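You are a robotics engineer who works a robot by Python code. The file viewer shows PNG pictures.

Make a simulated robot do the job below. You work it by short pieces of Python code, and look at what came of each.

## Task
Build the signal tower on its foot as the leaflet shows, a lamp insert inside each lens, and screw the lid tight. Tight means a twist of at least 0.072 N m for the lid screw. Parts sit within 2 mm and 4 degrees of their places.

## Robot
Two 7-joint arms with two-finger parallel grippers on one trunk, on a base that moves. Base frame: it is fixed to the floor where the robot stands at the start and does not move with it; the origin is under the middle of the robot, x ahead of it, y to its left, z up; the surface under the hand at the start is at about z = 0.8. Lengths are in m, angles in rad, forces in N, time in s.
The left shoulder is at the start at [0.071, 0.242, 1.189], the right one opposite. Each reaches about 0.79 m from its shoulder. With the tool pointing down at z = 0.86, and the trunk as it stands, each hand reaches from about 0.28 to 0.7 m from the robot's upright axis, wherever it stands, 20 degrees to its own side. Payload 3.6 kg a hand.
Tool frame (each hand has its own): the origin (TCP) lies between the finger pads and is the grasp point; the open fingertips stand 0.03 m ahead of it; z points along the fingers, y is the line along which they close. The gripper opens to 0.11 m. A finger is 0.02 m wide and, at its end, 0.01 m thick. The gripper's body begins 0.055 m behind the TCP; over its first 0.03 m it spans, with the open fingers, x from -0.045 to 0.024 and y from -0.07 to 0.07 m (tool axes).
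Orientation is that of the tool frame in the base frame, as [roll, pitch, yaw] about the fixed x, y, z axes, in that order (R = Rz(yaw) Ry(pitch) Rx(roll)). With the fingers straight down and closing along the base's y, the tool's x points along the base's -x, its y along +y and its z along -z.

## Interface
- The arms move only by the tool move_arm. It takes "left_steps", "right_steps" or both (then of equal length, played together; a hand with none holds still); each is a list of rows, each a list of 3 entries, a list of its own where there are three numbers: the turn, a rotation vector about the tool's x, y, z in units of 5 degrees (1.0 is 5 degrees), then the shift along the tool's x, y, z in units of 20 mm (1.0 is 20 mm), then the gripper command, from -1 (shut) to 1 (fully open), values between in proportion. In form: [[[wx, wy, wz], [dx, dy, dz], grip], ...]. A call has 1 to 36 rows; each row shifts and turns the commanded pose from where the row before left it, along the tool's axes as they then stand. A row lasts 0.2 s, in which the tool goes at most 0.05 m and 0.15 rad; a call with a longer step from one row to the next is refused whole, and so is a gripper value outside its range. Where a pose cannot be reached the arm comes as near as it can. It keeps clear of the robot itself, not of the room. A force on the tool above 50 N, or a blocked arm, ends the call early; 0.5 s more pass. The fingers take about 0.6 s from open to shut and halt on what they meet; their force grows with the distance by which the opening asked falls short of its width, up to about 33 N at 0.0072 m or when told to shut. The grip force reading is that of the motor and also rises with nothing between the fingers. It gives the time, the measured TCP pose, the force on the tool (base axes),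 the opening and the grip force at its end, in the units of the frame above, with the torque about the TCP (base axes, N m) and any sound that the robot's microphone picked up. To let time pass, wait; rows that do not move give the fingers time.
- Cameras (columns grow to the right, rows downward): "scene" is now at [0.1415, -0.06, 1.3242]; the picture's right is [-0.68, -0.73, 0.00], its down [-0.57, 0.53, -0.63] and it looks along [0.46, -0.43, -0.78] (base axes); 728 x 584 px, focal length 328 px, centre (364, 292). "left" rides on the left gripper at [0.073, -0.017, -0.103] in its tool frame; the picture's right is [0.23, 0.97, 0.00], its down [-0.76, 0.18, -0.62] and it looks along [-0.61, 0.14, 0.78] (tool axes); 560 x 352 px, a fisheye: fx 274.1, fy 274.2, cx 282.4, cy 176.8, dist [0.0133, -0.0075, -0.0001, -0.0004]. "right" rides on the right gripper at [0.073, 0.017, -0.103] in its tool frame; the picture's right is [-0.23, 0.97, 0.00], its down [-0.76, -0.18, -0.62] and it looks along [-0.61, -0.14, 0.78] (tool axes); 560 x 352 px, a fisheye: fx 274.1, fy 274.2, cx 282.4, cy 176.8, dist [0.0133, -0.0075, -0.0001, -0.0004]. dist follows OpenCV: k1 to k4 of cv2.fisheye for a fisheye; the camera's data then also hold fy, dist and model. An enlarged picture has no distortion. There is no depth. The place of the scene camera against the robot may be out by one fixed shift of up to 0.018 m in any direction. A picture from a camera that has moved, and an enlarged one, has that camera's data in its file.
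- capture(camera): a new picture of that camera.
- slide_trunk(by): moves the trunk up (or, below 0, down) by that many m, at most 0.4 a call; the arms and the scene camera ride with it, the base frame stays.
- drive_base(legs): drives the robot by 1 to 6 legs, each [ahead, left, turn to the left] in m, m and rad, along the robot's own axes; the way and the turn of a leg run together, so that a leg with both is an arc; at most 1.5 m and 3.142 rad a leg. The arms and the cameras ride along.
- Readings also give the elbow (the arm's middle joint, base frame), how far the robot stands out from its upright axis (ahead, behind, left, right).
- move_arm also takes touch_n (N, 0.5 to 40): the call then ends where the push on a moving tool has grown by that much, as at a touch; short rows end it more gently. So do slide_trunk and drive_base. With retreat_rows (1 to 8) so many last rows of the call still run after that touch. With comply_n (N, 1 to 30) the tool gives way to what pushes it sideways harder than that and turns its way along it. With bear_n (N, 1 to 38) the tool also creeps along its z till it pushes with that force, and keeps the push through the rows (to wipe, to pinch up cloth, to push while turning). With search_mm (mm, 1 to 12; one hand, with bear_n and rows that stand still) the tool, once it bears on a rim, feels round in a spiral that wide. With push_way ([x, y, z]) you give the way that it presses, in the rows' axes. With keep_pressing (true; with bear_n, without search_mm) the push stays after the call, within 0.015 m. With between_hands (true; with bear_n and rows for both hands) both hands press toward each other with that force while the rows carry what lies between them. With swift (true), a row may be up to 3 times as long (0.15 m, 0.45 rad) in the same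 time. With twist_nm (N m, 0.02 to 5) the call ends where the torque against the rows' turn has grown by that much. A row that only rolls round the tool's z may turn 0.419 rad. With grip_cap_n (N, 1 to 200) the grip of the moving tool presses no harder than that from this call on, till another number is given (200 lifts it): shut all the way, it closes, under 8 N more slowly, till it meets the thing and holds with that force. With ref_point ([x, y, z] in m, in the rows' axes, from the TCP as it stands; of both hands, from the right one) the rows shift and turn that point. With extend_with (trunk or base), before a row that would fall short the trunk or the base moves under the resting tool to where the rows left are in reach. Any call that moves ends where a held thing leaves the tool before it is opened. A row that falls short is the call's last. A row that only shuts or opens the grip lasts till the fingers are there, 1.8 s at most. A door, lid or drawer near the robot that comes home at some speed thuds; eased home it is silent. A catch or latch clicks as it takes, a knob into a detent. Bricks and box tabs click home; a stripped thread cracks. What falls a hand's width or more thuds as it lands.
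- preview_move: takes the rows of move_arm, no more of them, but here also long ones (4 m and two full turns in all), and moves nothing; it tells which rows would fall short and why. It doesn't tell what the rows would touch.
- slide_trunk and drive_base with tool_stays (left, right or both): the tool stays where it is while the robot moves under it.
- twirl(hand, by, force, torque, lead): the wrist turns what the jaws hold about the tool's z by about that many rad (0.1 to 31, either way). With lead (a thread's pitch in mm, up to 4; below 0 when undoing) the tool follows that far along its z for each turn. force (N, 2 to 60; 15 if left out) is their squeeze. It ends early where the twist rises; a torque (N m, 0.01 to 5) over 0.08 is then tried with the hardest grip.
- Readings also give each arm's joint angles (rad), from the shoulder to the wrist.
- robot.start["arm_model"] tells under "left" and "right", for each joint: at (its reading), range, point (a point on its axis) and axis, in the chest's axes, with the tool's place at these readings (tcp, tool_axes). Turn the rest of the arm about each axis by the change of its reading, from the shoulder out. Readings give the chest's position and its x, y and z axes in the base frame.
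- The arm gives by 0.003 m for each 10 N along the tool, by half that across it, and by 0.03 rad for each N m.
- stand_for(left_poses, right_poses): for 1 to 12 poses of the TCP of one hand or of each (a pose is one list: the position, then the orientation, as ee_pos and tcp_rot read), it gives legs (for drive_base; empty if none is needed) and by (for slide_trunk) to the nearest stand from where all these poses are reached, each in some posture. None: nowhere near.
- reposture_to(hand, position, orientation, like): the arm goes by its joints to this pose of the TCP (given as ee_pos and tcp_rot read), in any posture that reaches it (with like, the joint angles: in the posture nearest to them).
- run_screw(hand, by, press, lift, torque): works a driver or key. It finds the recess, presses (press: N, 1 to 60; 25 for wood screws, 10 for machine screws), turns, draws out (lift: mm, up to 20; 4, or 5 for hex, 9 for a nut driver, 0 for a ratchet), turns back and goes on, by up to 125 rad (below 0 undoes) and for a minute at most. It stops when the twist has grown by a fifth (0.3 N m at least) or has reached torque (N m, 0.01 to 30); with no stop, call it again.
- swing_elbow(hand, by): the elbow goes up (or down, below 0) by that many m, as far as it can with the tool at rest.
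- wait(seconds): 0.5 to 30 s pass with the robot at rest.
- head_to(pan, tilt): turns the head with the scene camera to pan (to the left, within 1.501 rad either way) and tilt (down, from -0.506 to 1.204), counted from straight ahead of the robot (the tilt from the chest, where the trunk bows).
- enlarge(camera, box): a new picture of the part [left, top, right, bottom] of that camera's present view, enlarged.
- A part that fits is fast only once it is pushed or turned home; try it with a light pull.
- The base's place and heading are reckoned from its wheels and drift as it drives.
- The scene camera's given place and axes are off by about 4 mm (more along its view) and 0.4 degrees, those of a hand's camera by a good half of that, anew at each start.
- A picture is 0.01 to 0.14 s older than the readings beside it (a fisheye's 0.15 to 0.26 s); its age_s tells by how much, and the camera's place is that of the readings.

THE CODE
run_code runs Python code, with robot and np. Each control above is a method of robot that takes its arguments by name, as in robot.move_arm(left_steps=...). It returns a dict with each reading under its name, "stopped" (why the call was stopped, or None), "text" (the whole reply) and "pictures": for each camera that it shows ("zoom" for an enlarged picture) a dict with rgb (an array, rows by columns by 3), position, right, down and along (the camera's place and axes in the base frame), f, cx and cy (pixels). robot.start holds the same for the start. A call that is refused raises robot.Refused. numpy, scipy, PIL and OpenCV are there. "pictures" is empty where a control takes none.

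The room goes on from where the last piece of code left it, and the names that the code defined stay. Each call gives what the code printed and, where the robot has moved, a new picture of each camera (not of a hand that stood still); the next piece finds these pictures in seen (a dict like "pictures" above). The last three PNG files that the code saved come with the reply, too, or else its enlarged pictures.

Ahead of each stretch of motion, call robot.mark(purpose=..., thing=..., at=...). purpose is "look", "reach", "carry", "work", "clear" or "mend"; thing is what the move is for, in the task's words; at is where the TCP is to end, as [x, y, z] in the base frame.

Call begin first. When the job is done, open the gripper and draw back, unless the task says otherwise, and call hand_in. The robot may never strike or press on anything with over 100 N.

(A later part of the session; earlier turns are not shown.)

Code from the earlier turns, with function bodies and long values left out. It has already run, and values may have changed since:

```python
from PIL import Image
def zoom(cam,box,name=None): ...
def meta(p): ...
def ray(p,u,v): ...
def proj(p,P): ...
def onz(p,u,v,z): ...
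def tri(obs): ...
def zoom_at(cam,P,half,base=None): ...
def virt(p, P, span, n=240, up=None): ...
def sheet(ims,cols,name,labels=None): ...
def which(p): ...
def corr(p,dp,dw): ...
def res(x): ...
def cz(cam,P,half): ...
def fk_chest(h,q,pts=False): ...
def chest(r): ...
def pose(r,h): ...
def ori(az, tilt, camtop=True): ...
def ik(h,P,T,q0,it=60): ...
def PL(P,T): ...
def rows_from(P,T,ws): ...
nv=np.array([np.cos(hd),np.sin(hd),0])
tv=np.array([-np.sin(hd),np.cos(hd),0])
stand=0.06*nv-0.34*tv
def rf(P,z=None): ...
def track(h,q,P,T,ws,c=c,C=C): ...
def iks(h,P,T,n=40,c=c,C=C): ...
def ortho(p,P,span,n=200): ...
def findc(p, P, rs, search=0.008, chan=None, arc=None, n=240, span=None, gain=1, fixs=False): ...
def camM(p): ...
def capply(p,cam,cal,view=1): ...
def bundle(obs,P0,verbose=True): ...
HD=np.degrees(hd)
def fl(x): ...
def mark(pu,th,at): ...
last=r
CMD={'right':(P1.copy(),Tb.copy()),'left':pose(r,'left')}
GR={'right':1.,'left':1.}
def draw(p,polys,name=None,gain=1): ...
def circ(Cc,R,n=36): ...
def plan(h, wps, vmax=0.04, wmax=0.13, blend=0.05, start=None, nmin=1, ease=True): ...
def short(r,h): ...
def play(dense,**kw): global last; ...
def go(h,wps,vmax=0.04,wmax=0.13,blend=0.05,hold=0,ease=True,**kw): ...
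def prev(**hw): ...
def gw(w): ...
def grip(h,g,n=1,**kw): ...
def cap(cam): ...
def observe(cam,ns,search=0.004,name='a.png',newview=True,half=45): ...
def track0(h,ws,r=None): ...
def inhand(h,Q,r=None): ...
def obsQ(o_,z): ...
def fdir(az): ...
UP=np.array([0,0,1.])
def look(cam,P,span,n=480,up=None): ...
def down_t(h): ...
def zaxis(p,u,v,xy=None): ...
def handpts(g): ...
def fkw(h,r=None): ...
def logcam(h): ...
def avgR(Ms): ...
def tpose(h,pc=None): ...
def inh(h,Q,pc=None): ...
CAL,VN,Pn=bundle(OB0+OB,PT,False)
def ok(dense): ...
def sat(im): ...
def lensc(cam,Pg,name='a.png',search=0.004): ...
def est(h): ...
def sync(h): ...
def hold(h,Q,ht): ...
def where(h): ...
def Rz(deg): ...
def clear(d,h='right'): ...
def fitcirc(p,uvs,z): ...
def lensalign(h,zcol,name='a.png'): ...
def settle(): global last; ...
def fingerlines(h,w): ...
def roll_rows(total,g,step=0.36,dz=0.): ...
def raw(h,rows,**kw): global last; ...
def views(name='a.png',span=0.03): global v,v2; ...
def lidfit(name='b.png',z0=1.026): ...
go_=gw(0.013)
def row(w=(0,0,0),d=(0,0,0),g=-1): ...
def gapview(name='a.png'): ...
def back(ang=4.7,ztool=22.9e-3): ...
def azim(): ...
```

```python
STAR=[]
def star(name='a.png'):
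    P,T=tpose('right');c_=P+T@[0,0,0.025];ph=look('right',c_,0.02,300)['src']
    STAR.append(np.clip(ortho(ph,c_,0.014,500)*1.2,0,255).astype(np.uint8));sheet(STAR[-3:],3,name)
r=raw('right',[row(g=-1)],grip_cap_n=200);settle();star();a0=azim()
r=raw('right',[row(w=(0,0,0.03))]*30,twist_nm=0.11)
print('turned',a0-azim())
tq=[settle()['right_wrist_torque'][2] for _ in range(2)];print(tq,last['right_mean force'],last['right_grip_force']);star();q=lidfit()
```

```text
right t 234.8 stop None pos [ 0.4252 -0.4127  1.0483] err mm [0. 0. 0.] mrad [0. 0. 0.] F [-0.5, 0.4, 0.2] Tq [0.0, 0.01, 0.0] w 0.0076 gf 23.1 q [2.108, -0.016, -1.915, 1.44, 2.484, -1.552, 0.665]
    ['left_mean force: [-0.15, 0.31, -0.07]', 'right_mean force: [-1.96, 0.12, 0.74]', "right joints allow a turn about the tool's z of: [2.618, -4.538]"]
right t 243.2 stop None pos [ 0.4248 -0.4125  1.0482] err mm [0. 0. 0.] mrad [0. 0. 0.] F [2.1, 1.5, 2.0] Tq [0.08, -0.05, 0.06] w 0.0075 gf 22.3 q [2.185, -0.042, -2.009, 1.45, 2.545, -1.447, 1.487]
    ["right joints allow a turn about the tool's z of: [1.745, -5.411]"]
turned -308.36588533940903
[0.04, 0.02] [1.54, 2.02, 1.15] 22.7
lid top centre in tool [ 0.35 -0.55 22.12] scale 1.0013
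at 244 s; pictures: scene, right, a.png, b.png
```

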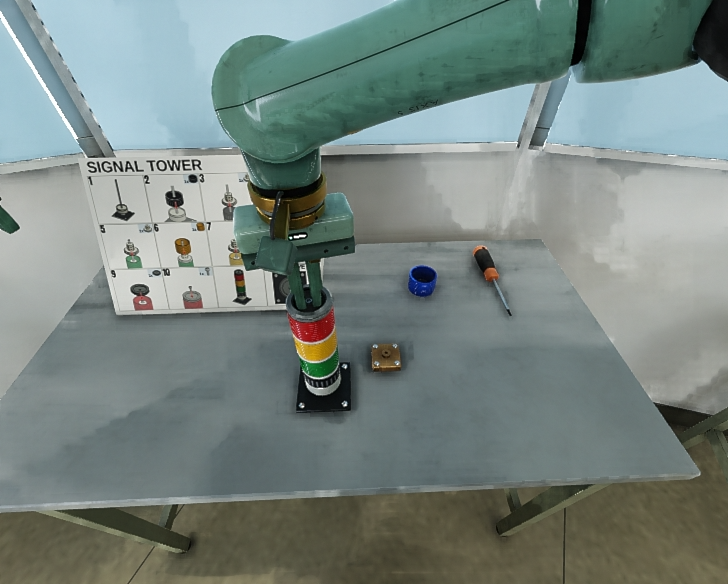

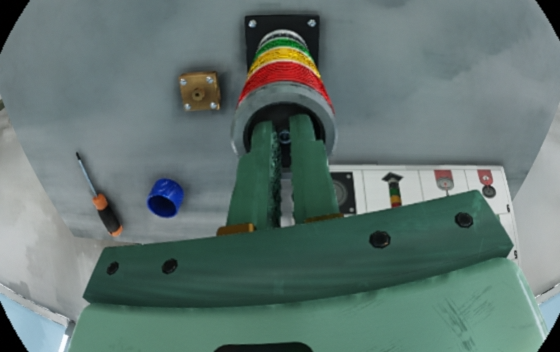

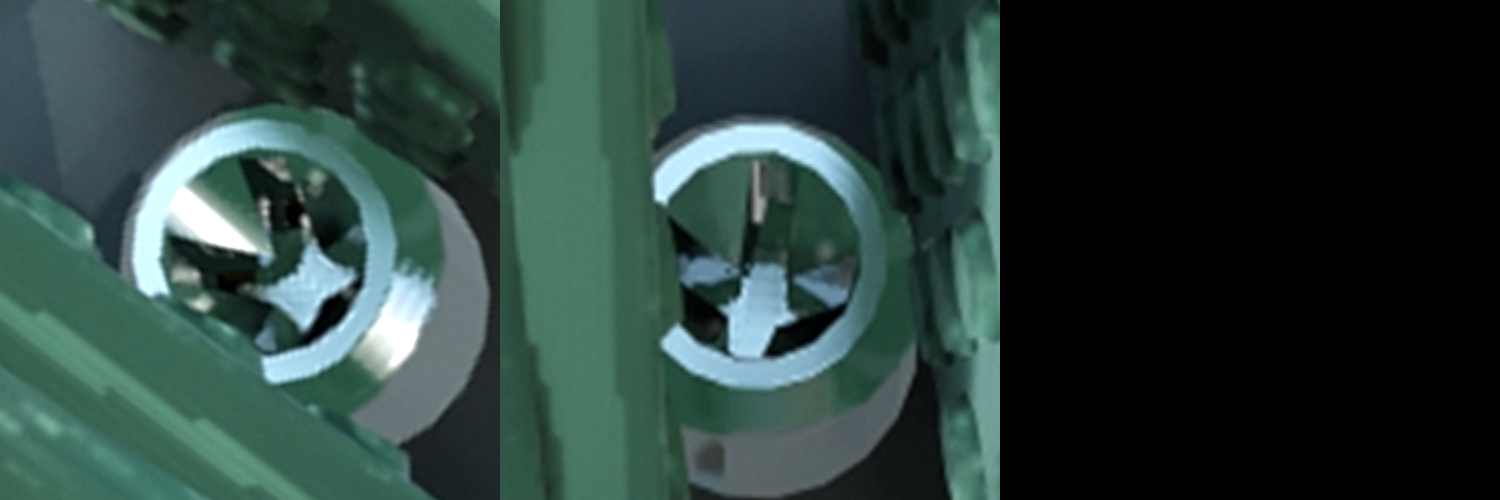

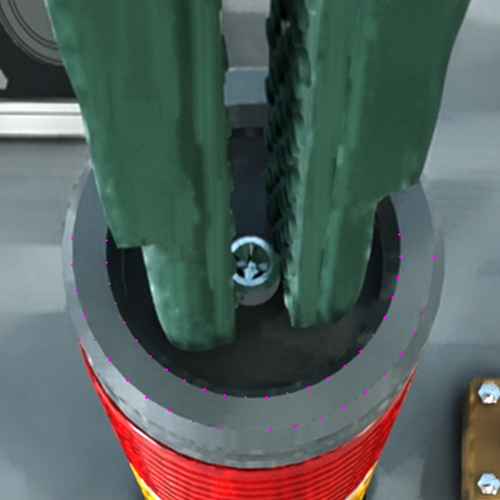

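```python
r=raw('right',[row(g=go_),row(d=(0,0,-0.0002),g=go_),row(g=-1)],grip_cap_n=200);settle();print(last['right_mean force'],last['right_grip_force'],last['right_grip_width']);star();q=lidfit();a0=azim()
if last['right_grip_force']>28:
    r=raw('right',[row(w=(0,0,0.035))]*22,twist_nm=0.105)
    print('turned',(a0-azim())%360);star();q=lidfit()
```

```text
right t 245.3 stop None pos [ 0.4247 -0.4125  1.0484] err mm [0. 0. 0.] mrad [0. 0. 0.] F [-2.3, 0.5, 0.4] Tq [0.04, 0.01, -0.02] w 0.0072 gf 32.4 q [2.185, -0.044, -2.009, 1.447, 2.55, -1.45, 1.485]
    ["right joints allow a turn about the tool's z of: [1.745, -5.411]"]
[-1.8, 0.98, 0.29] 33.0 0.0072
lid top centre in tool [ 0.22 -0.54 22.2 ] scale 1.0064
right t 252.5 stop None pos [ 0.4253 -0.4125  1.0483] err mm [0. 0. 0.] mrad [0. 0. 0.] F [2.7, 2.3, 1.5] Tq [0.03, -0.01, 0.04] w 0.0073 gf 33.0 q [2.208, -0.052, -2.037, 1.449, 2.567, -1.422, 2.236]
    ["right joints allow a turn about the tool's z of: [1.047, -6.109]"]
turned 44.23234178409956
lid top centre in tool [ 0.64 -0.26 22.22] scale 1.0093
at 252 s; pictures: scene, right, a.png, b.png
```

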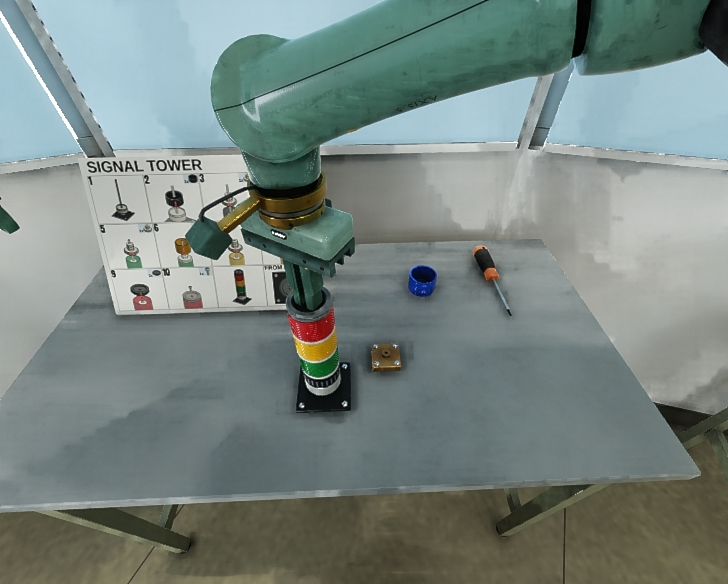

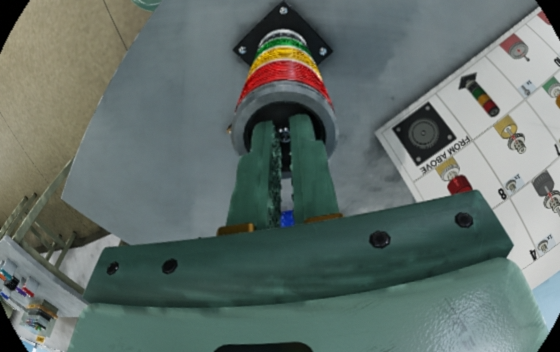

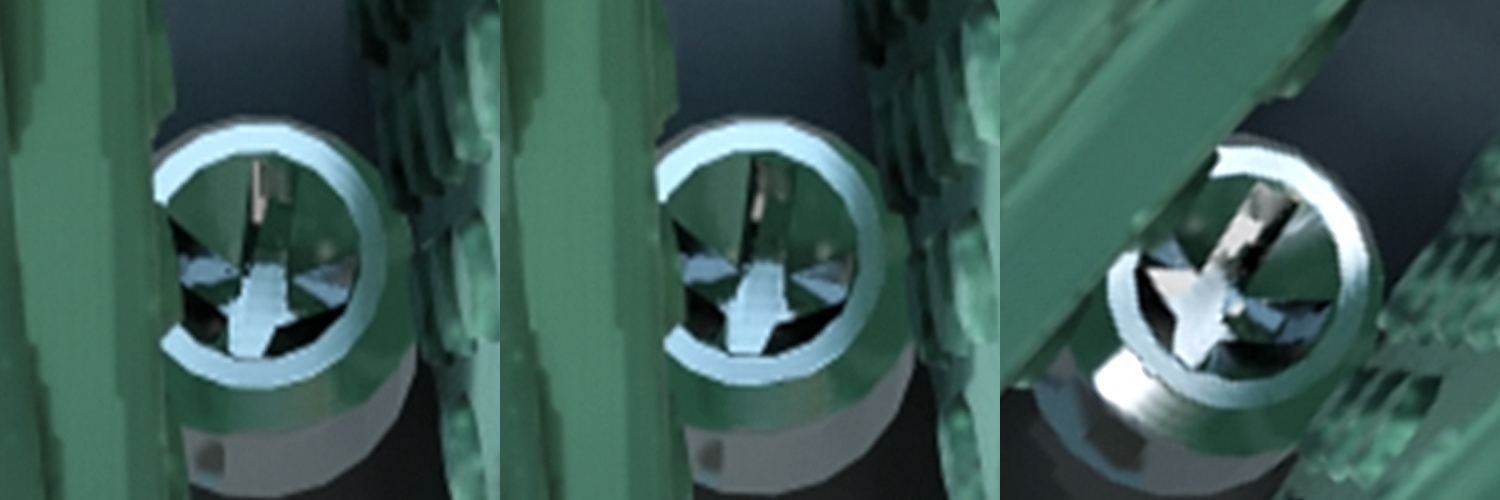

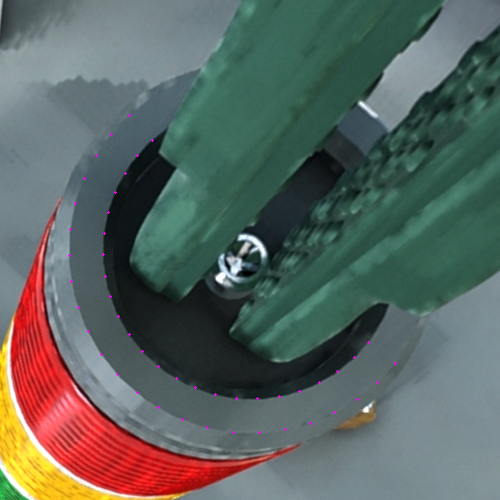

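```python
a0=azim()
rows=[row(w=(0,0,a)) for a in [0.04,0.07]+[0.09]*7]
print(robot.preview_move(right_steps=rows)['text'])
r=raw('right',rows,twist_nm=0.095)
print('turned',(a0-azim())%360);settle();star();q=lidfit()
```

```text
every row is in reach
right t 255.8 stop None pos [ 0.4254 -0.4124  1.0483] err mm [0. 0. 0.] mrad [0. 0. 0.] F [3.3, -0.6, 0.3] Tq [-0.05, -0.04, 0.03] w 0.007 gf 33.0 q [2.288, -0.106, -2.15, 1.442, 2.674, -1.323, 2.868]
    ["right joints allow a turn about the tool's z of: [0.175, -6.283]"]
turned 42.28428528065474
lid top centre in tool [ 0.54  0.1  22.39] scale 1.0088
at 256 s; pictures: scene, right, a.png, b.png
```

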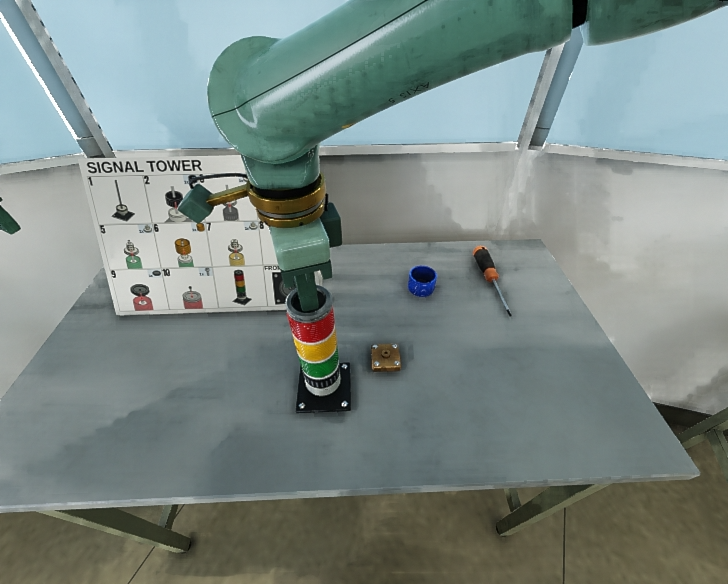

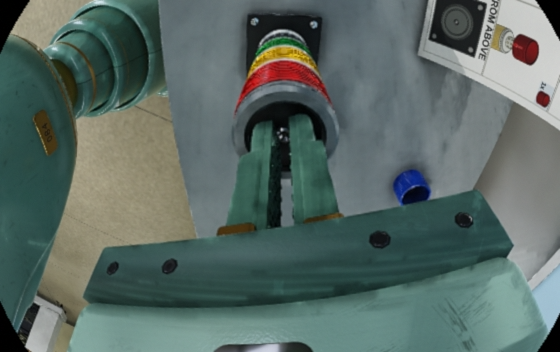

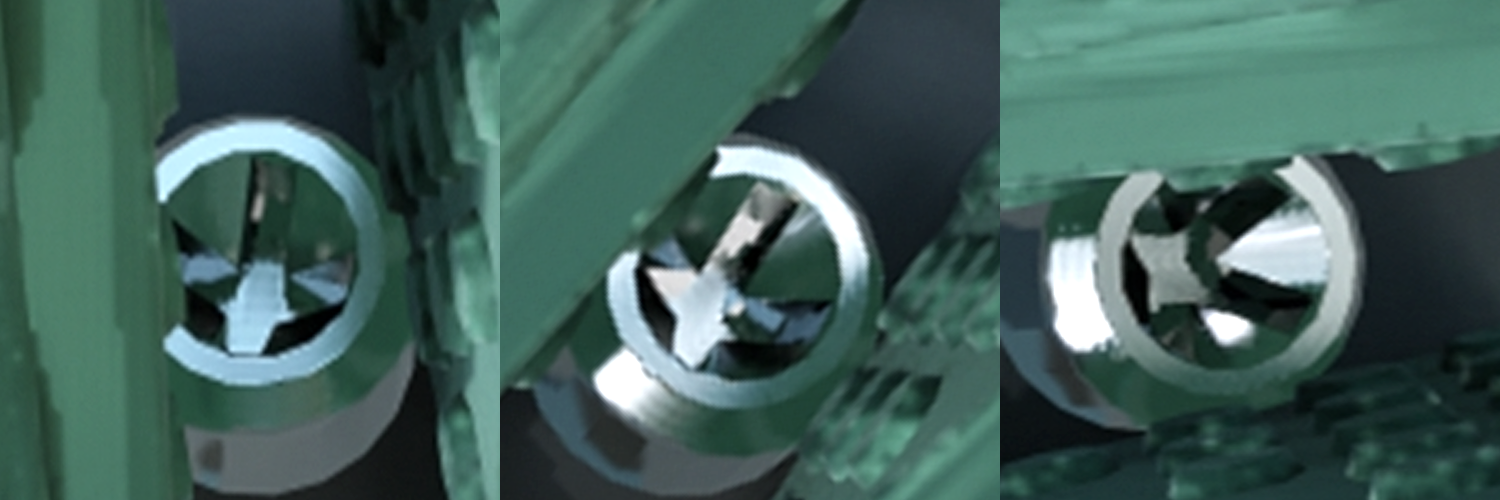

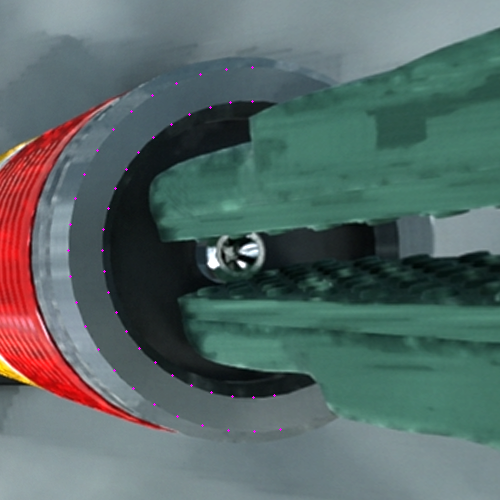

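```python
back(ang=4.2,ztool=22.2e-3)
r=raw('right',[row(g=-1)],grip_cap_n=200);settle();print(last['right_mean force'],last['right_grip_force'],last['right_wrist_torque']);q=lidfit();star();a0=azim()
r=raw('right',roll_rows(3.6,-1,0.17),comply_n=3,twist_nm=0.10)
print('turned',(a0-azim())%360);settle();print(last['right_mean force'],last['right_grip_force'],last['right_wrist_torque']);star();q=lidfit()
```

```text
right t 260.0 stop None pos [ 0.4237 -0.4135  1.0549] err mm [0. 0. 0.] mrad [0. 0. 0.] F [-1.0, 0.7, 0.4] Tq [0.03, -0.04, 0.0] w 0.0132 gf 0.1 q [1.63, 0.0, -1.29, 1.443, 2.304, -2.321, -0.632]
    ['left_mean force: [-0.04, 0.01, -0.07]', 'right_mean force: [0.22, -0.34, 0.46]', "right joints allow a turn about the tool's z of: [4.363, -2.618]"]
lid top centre in tool [ 2.19  0.17 27.72] scale 1.0192
z 1.055623283247767 down 0.005872593006674929
right t 261.1 stop None pos [ 0.4269 -0.414   1.048 ] err mm [0. 0. 0.] mrad [0. 0. 0.] F [0.5, -1.1, 0.6] Tq [0.02, 0.01, 0.02] w 0.0132 gf 0.0 q [1.614, 0.0, -1.292, 1.44, 2.283, -2.316, -0.642]
    ["right joints allow a turn about the tool's z of: [4.363, -2.618]"]
right t 261.7 stop None pos [ 0.4269 -0.414   1.0481] err mm [0. 0. 0.] mrad [0. 0. 0.] F [-0.9, 1.6, 0.2] Tq [0.09, 0.01, 0.01] w 0.0071 gf 33.6 q [1.614, 0.002, -1.29, 1.438, 2.285, -2.316, -0.644]
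    ['left_mean force: [0.09, -0.05, 0.01]', 'right_mean force: [-0.21, 0.78, -0.19]', "right joints allow a turn about the tool's z of: [4.363, -2.618]"]
[-0.93, 2.63, -0.45] 32.7 [0.03, 0.0, 0.03]
lid top centre in tool [ 0.65  0.36 21.96] scale 1.0096
right t 270.0 stop None pos [ 0.4254 -0.4133  1.0494] err mm [0. 0. 0.] mrad [0. 0. 0.] F [-0.3, -0.3, 0.0] Tq [-0.03, 0.0, 0.09] w 0.0078 gf 33.2 q [2.204, -0.056, -2.033, 1.443, 2.564, -1.435, 2.382]
    ["right joints allow a turn about the tool's z of: [0.873, -6.283]"]
turned 206.1035362278609
[0.08, -1.01, 0.03] 33.0 [-0.06, 0.01, -0.02]
lid top centre in tool [ 0.9  -0.2  22.19] scale 1.0075
at 270 s; pictures: scene, right, a.png, b.png
```

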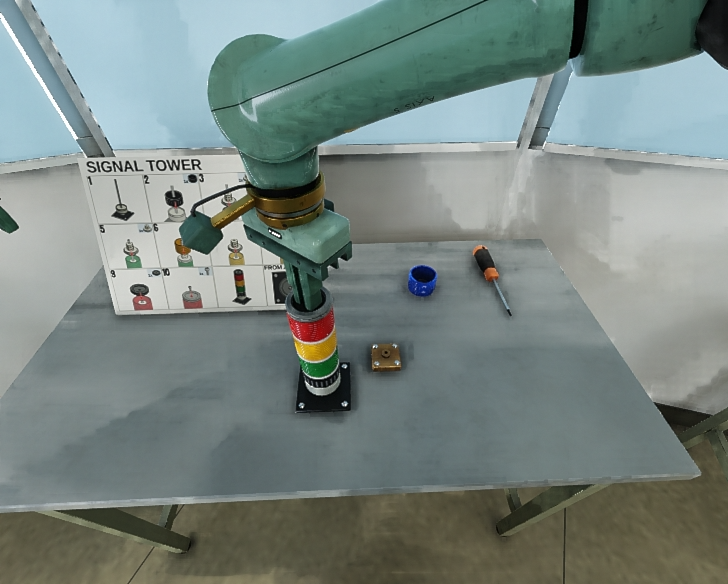

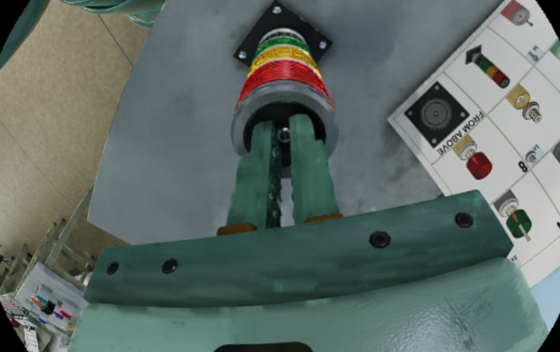

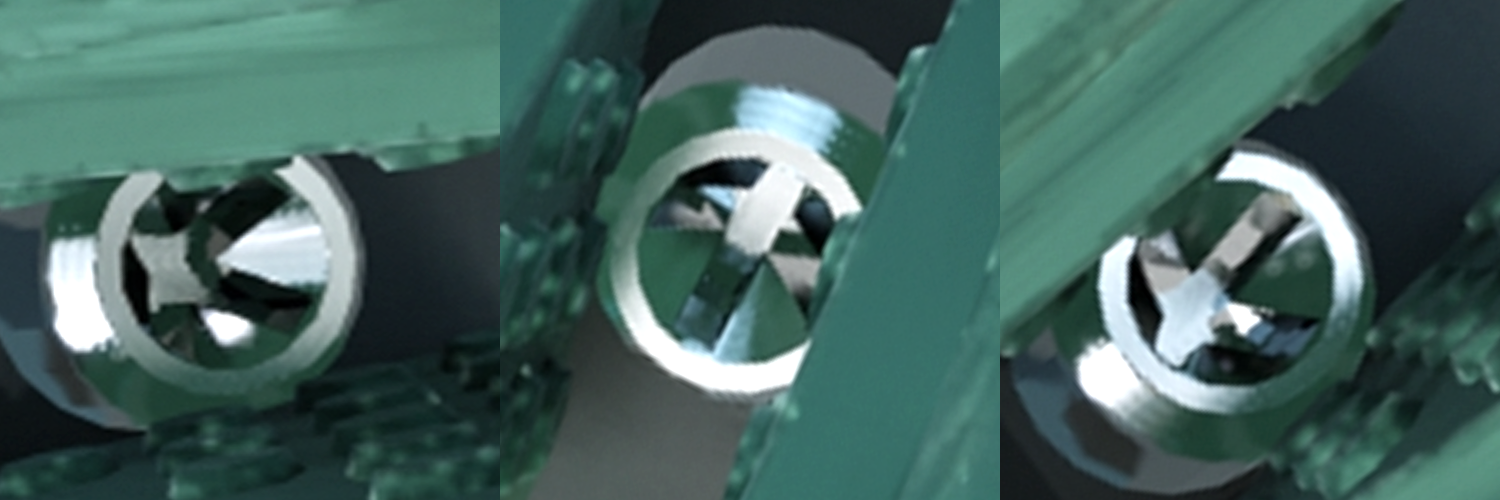

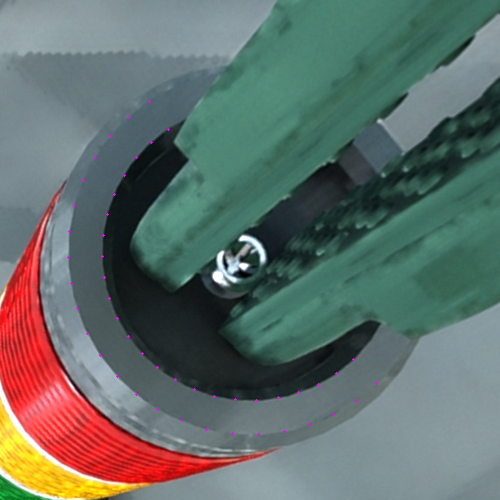

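```python
b=capply(cap('scene'),'scene',CAL)
mid=onz(b,493,279,0.817);ps=capply(zoom('scene',[445,235,545,325]),'scene',CAL)
im=ortho(ps,mid,0.26,1040);Image.fromarray(np.clip(im[:,320:720]*1.3,0,255).astype(np.uint8)).save('a.png');print(mid,rf(mid))
Image.fromarray(ps['rgb']).save('b.png')
c1,C1=chest(last)
for xg in(0.71,0.73,0.75):
    for tl in(20,30,40,50):
        Pg=stand+xg*nv+rf(mid)[1]*tv+UP*0.832
        q_,e,m=ik('right',C1.T@(Pg-c1),C1.T@ori(HD,tl),[1.3,0.5,-1.4,0.9,1.3,-1.0,-2.2],it=150);print(xg,tl,np.round(q_,2),round(e,4))
```

```text
[ 0.5569 -0.8309  0.817 ] [ 0.6957 -0.3153  0.817 ]
0.71 20 [ 1.34  0.23 -1.06  0.27  1.38 -1.15 -2.82] 0.0001
0.71 30 [ 1.29  0.48 -1.37  0.76  1.37 -0.94 -2.51] 0.0002
0.71 40 [ 1.26  0.58 -1.45  0.95  1.1  -0.74 -2.3 ] 0.0001
0.71 50 [ 1.21  0.63 -1.47  1.05  0.7  -0.58 -2.  ] 0.0
0.73 20 [ 1.32  0.26 -1.02  0.36  1.31 -1.19 -2.75] 0.0208
0.73 30 [ 1.3   0.33 -1.22  0.46  1.38 -0.93 -2.74] 0.0001
0.73 40 [ 1.28  0.49 -1.43  0.76  1.2  -0.7  -2.46] 0.0002
0.73 50 [ 1.27  0.55 -1.55  0.89  0.8  -0.5  -2.09] 0.0001
0.75 20 [ 1.33  0.25 -1.08  0.35  1.33 -1.17 -2.74] 0.0408
0.75 30 [ 1.32  0.27 -1.26  0.35  1.43 -0.9  -2.79] 0.0244
0.75 40 [ 1.3   0.34 -1.38  0.47  1.36 -0.65 -2.74] 0.0001
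0.75 50 [ 1.31  0.45 -1.63  0.69  1.   -0.4  -2.28] 0.0002
at 270 s; pictures: a.png, b.png
```

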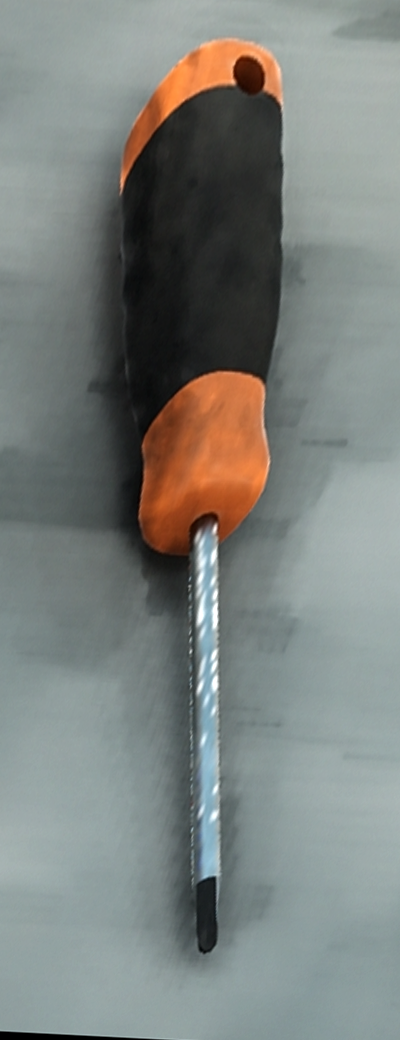

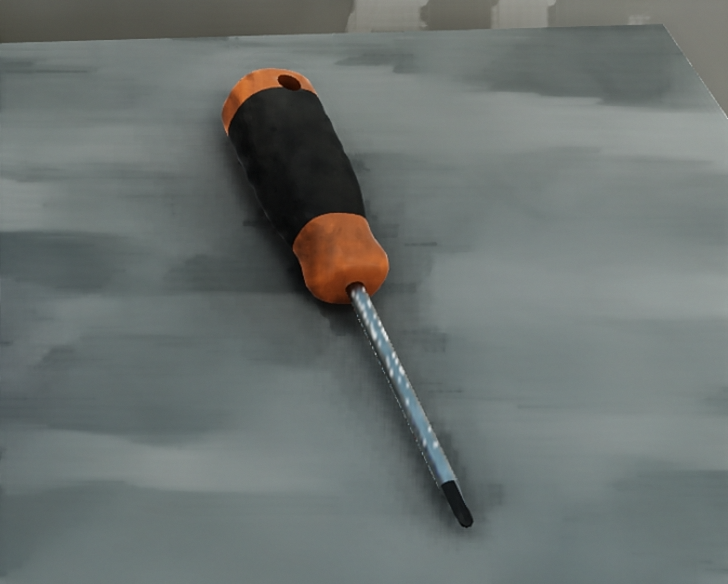

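```python
a0=azim()
r=raw('right',[row(w=(0,0,a)) for a in (0.06,0.1,0.1,0.08)],twist_nm=0.088)
print('turned',(a0-azim())%360);settle();print(last['right_mean force'],last['right_wrist_torque']);star();q=lidfit()
```

```text
right t 272.0 stop None pos [ 0.4255 -0.4136  1.0494] err mm [0. 0. 0.] mrad [0. 0. 0.] F [-2.3, -0.3, -0.2] Tq [-0.01, 0.01, 0.05] w 0.0075 gf 32.8 q [2.253, -0.086, -2.101, 1.435, 2.637, -1.377, 2.653]
    ["right joints allow a turn about the tool's z of: [0.524, -6.283]"]
turned 19.709748152500296
[-2.02, -0.33, -0.13] [-0.03, 0.08, -0.01]
lid top centre in tool [ 1.02  0.02 22.05] scale 1.0075
at 272 s; pictures: scene, right, a.png, b.png
```

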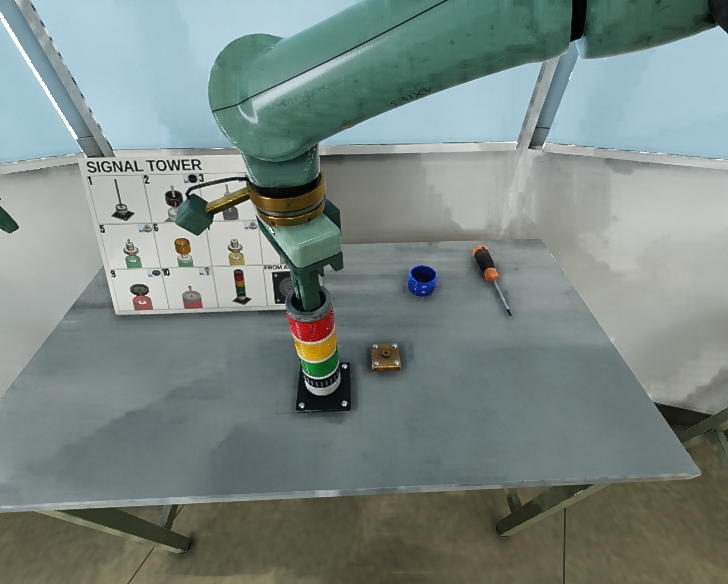

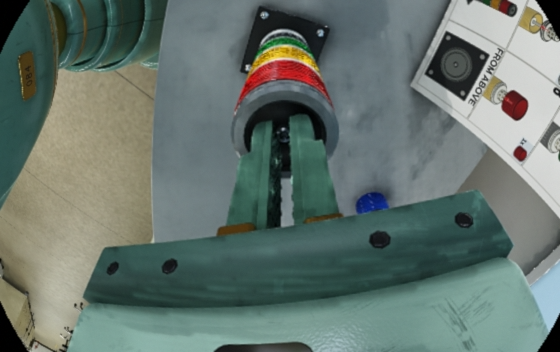

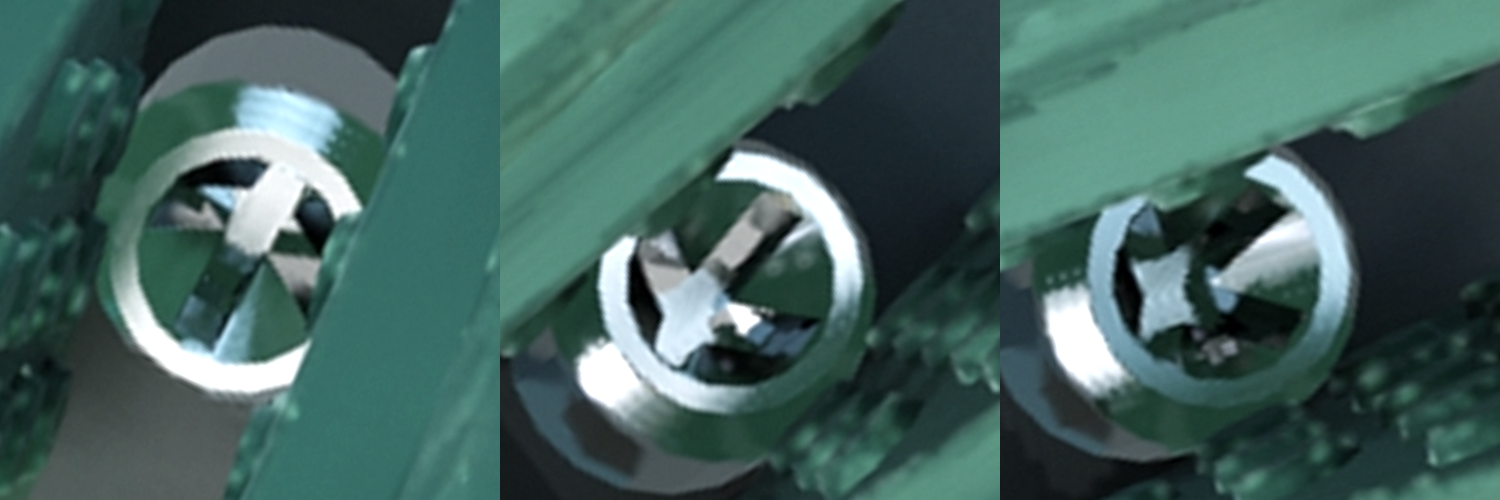

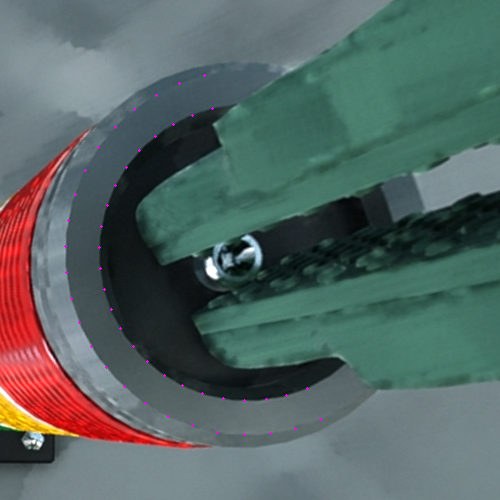

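```python
sync('right');GR['right']=-1;P,T=CMD['right'];print(azim())
DG=stand+0.733*nv-0.3165*tv+UP*0.8215
Tp_=ori(HD+1,35);Gp=DG-0.0195*Tp_[:,2]
az0=azim()-360
wps=[(P+UP*0.035,T,gw(0.02),0.02)]
for f_,p_ in((0.33,P+UP*0.045-0.12*tv+0.03*nv),(0.66,P-0.27*tv+0.11*nv),(1,Gp+UP*0.06-0.01*nv)):
    wps.append((p_,ori(HD+az0+(1-az0)*f_,0 if f_<0.9 else 35),gw(0.03+0.035*f_),0.1))
def up_pose(az,z=1.166):
    T_=ori(HD+az,125);return np.array([0.4255,-0.413,z])-0.0195*T_[:,2],T_
track0('right',wps+[(Gp,Tp_),(Gp+UP*0.08-0.03*nv,Tp_),(stand+0.58*nv-0.15*tv+UP*1.1,ori(HD+15,80)),up_pose(45,1.21),up_pose(70),up_pose(45),up_pose(20),up_pose(0),up_pose(-20)])
d=plan('right',wps,vmax=0.04,wmax=0.145);print(len(d),ok({'right':d}))
for azs in(45,70):
    prev(right=[w[:3] for w in wps]+[(p_,t_,0) for p_,t_ in[(Gp,Tp_),(Gp+UP*0.08-0.03*nv,Tp_),(stand+0.58*nv-0.15*tv+UP*1.1,ori(HD+15,80)),up_pose(azs,1.21),up_pose(azs),up_pose(20),up_pose(0),up_pose(-20),up_pose(-40)]])
```

```text
120.55032009552521
[ 0.4258 -0.4125  1.0841] [ 2.31 -0.07 -2.07  1.41  2.72 -1.46  2.65] [ 0.243  -0.6223  1.3526]
[ 0.4232 -0.5362  1.0941] [ 2.09  0.35 -1.78  1.59  2.49 -1.8   1.41] [ 0.2291 -0.7506  1.2975]
[ 0.461  -0.7019  1.0491] [ 1.72  0.6  -1.43  1.39  2.28 -2.13 -0.21] [ 0.1995 -0.8194  1.1978]
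[ 0.572  -0.8365  0.8975] [ 1.29  0.6  -1.22  1.03  1.25 -1.07 -2.39] [ 0.1792 -0.8155  1.0889]
[ 0.5817 -0.8391  0.8375] [ 1.24  0.48 -1.22  0.76  1.23 -0.89 -2.56] [ 0.1977 -0.7833  1.0672]
[ 0.5527 -0.8312  0.9175] [ 1.29  0.69 -1.22  1.21  1.26 -1.16 -2.28] [ 0.16   -0.8349  1.0953]
[ 0.4887 -0.641   1.1   ] [ 1.11  0.81 -1.08  2.16  0.38 -1.22 -1.64] [ 0.1159 -0.8535  1.0708]
[ 0.4116 -0.4209  1.1988] [ 0.9   0.37 -1.13  2.16 -0.88 -0.72 -1.31] [ 0.1612 -0.7406  0.9814]
[ 0.4163 -0.426   1.1548] [ 1.03  0.53 -1.26  1.96 -1.85 -0.54 -0.04] [ 0.1588 -0.7876  1.0193]
[ 0.4116 -0.4209  1.1548] [ 0.68  0.32 -1.02  2.1  -1.2  -0.52 -1.23] [ 0.1194 -0.7161  0.938 ]
[ 0.4096 -0.4143  1.1548] [ 0.56  0.09 -1.06  2.06 -1.16 -0.91 -1.56] [ 0.111  -0.6398  0.9115]
[ 0.4101 -0.4088  1.1548] [ 0.5  -0.12 -1.07  1.91 -1.34 -1.17 -1.61] [ 0.1084 -0.5731  0.9088]
[ 0.4125 -0.4038  1.1548] [ 0.49 -0.31 -1.03  1.67 -1.51 -1.44 -1.57] [ 0.1142 -0.5134  0.9242]
33 True
every row is in reach
every row is in reach
at 272 s; pictures: scene
```

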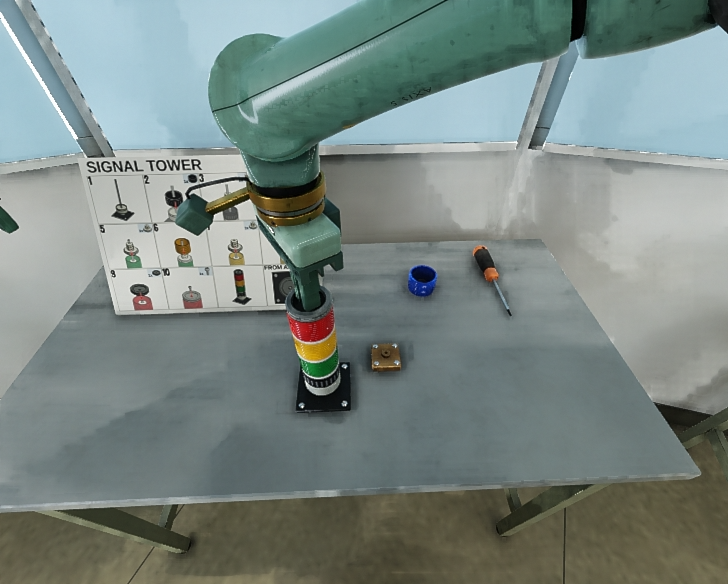

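```python
mark('clear','lid screw',P+UP*0.035)
r=raw('right',[row(g=go_)]);GR['right']=go_;sync('right');P,T=CMD['right']
wps[0]=(P+UP*0.035,T,go_,0.015)
d=plan('right',wps,vmax=0.04,wmax=0.145);d+=d[-1:]*2
print(len(d),[np.round((p-P)*1000,1) for p,t,g in d[:4]])
if clear(d[1:])>0.01 and ok({'right':d}):
    mark('reach','screwdriver',Gp)
    r=play({'right':d})
    v2=look('scene',np.array([0.4255,-0.4133,1.022]),0.07,700);draw(v2,[],'a.png',1.3)
```

```text
right t 273.8 stop None pos [ 0.4256 -0.4143  1.0482] err mm [0. 0. 0.] mrad [0. 0. 0.] F [-0.4, -1.8, 1.0] Tq [0.01, -0.02, 0.0] w 0.0131 gf 0.1 q [2.257, -0.084, -2.103, 1.442, 2.627, -1.368, 2.656]
    ['left_mean force: [0.15, 0.04, 0.02]', 'right_mean force: [-0.34, -0.31, -0.2]', "right joints allow a turn about the tool's z of: [0.524, -6.283]"]
35 [array([ 0. ,  0. , 13.1]), array([-0.1, -4.5, 32.3]), array([ -0.3, -14.1,  36.1]), array([ -0.6, -26.7,  37.2])]
clear mm {'tower': 23, 'table': 62, 'blue': 92, 'leaf4': 184, 'leaf4_1': 195, 'leaf3': 201}
right t 280.9 stop None pos [ 0.572  -0.8372  0.8952] err mm [-0.  -0.7 -2.3] mrad [ 3.  1. -4.] F [-0.2, -0.5, 0.0] Tq [-0.02, -0.01, 0.03] w 0.0637 gf 0.0 q [1.292, 0.607, -1.23, 1.035, 1.251, -1.068, -2.377]
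    ['left_mean force: [0.29, 0.37, 0.21]', 'right_mean force: [0.53, -0.43, 0.07]', "right joints allow a turn about the tool's z of: [6.283, -0.524]"]
at 281 s; pictures: scene, right, a.png
```

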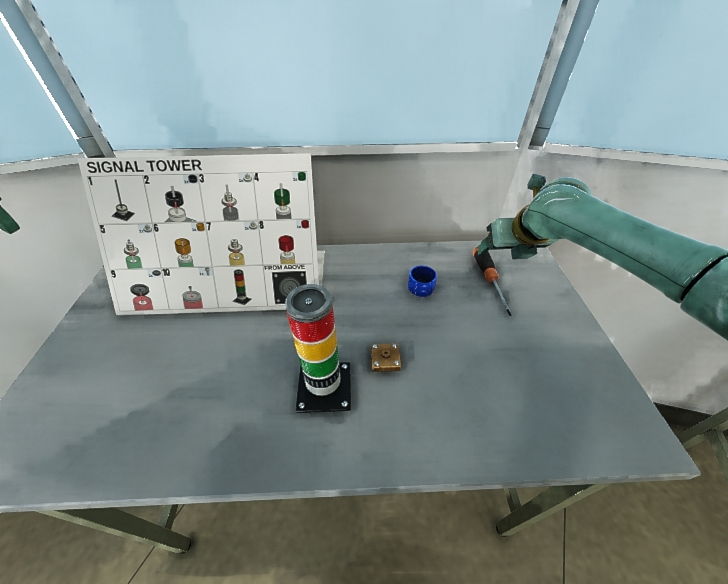

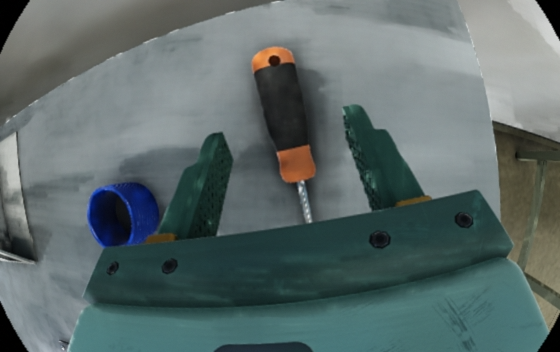

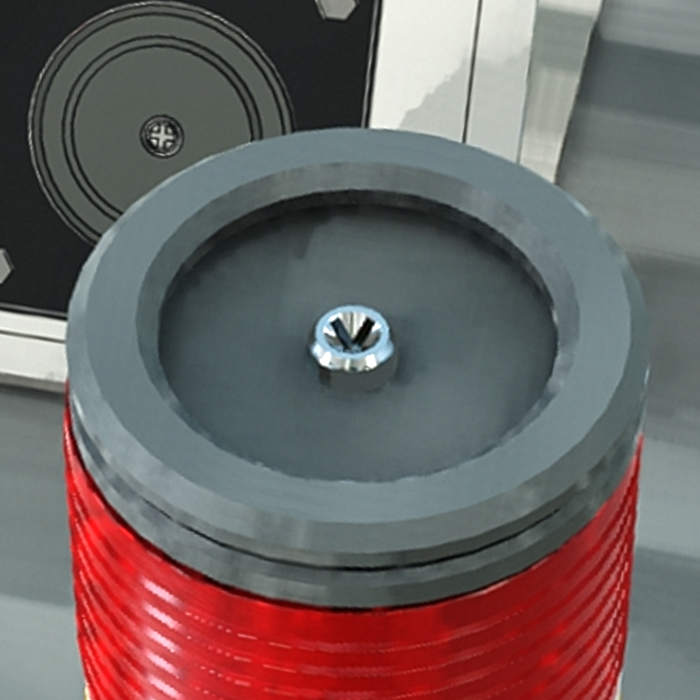

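```python
V_LID=v2
c0=DG-0.005*nv
ph=look('right',c0,0.16,300)['src'];im=ortho(ph,c0,0.16,960);Image.fromarray(np.clip(im[:,280:680]*1.3,0,255).astype(np.uint8)).save('a.png')
tip0=onz(ps,468,525,0.819)
vt=look('scene',tip0+0.008*nv,0.035,700);draw(vt,[],'b.png',2.2)
vs=look('scene',np.array([0.4255,-0.4133,1.024]),0.02,300)['src'];Image.fromarray(ortho(vs,np.array([0.4255,-0.4133,1.0245]),0.014,500)).save('c.png')
print(rf(onz(ps,468,525,0.8215)),rf(onz(ps,356,289,0.8215)))
```

```text
[ 0.5848 -0.3144  0.8215] [ 0.6894 -0.3137  0.8215]
at 281 s; pictures: a.png, b.png, c.png
```

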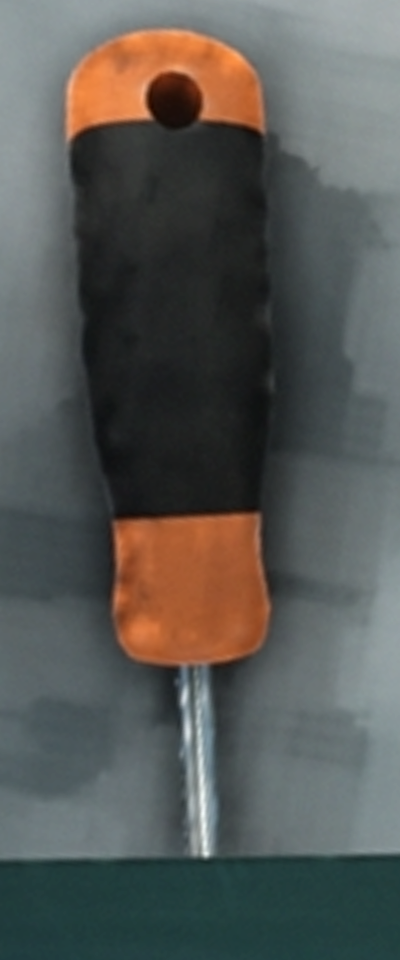

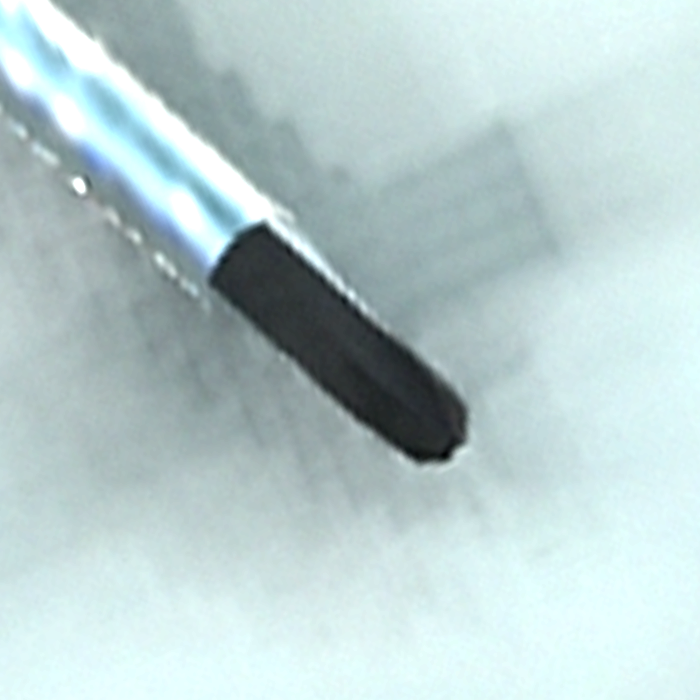

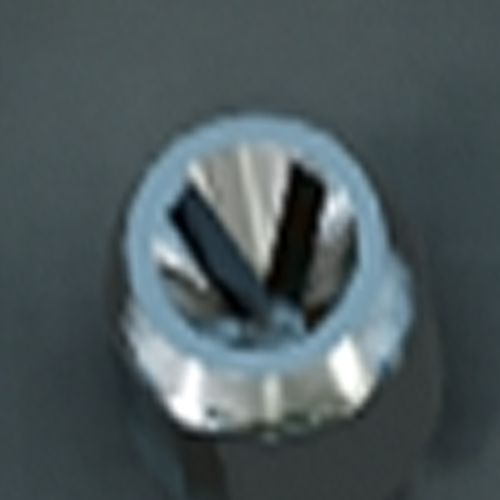

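```python
DG=stand+0.751*nv-0.3127*tv+UP*0.8208
Tp_=ori(HD+2.8,40);Gp=DG-0.0195*Tp_[:,2]
sync('right')
d=plan('right',[(Gp+UP*0.025,Tp_,gw(0.06),0.015),(Gp,Tp_,gw(0.052))],vmax=0.015,wmax=0.04);d+=d[-1:]
clear(d)
if ok({'right':d}):
    mark('reach','screwdriver',Gp)
    r=play({'right':d})
    ph=look('right',DG,0.14,300)['src'];im1=ortho(ph,DG,0.14,840)
    r=grip('right',-1,grip_cap_n=200);settle();print(last['right_mean force'],last['right_grip_force'],last['right_grip_width'])
    ph=look('right',DG,0.14,300)['src'];im2=ortho(ph,DG,0.14,840)
    sheet([np.ascontiguousarray(i[:,170:670]) for i in(im1,im2)],2,'a.png')
    PICK=est('right');print(PICK,tpose('right')[0])
    ps=capply(zoom('scene',[445,235,545,325]),'scene',CAL);Image.fromarray(ps['rgb']).save('b.png')
```

```text
clear mm {'table': 1, 'blue': 67, 'holder': 204, 'leaf4': 308, 'leaf3': 308, 'leaf2': 309}
right t 282.6 stop None pos [ 0.5985 -0.842   0.8344] err mm [-0.2 -1.8 -1.3] mrad [-5. -1.  6.] F [0.1, -0.4, -0.3] Tq [-0.02, 0.02, 0.02] w 0.0537 gf 0.1 q [1.229, 0.436, -1.218, 0.679, 1.197, -0.735, -2.679]
    ["right joints allow a turn about the tool's z of: [6.283, -0.349]"]
right t 283.7 stop None pos [ 0.5983 -0.8416  0.834 ] err mm [-0.4 -1.4 -1.7] mrad [ 2. -0.  6.] F [0.2, 0.8, -0.9] Tq [0.01, 0.0, -0.01] w 0.0327 gf 33.2 q [1.227, 0.436, -1.215, 0.681, 1.203, -0.735, -2.683]
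    ['left_mean force: [0.25, -0.21, 0.0]', 'right_mean force: [0.1, 0.08, 0.08]', "right joints allow a turn about the tool's z of: [6.283, -0.349]"]
[0.0, 0.19, 0.01] 33.2 0.0327
(array([ 0.5974, -0.8403,  0.8356]), array([[ 0.7484, -0.2097,  0.6293],
       [-0.1618, -0.9778, -0.1334],
       [ 0.6432, -0.002 , -0.7657]])) [ 0.5964 -0.8409  0.8361]
at 284 s; pictures: scene, right, a.png, b.png
```

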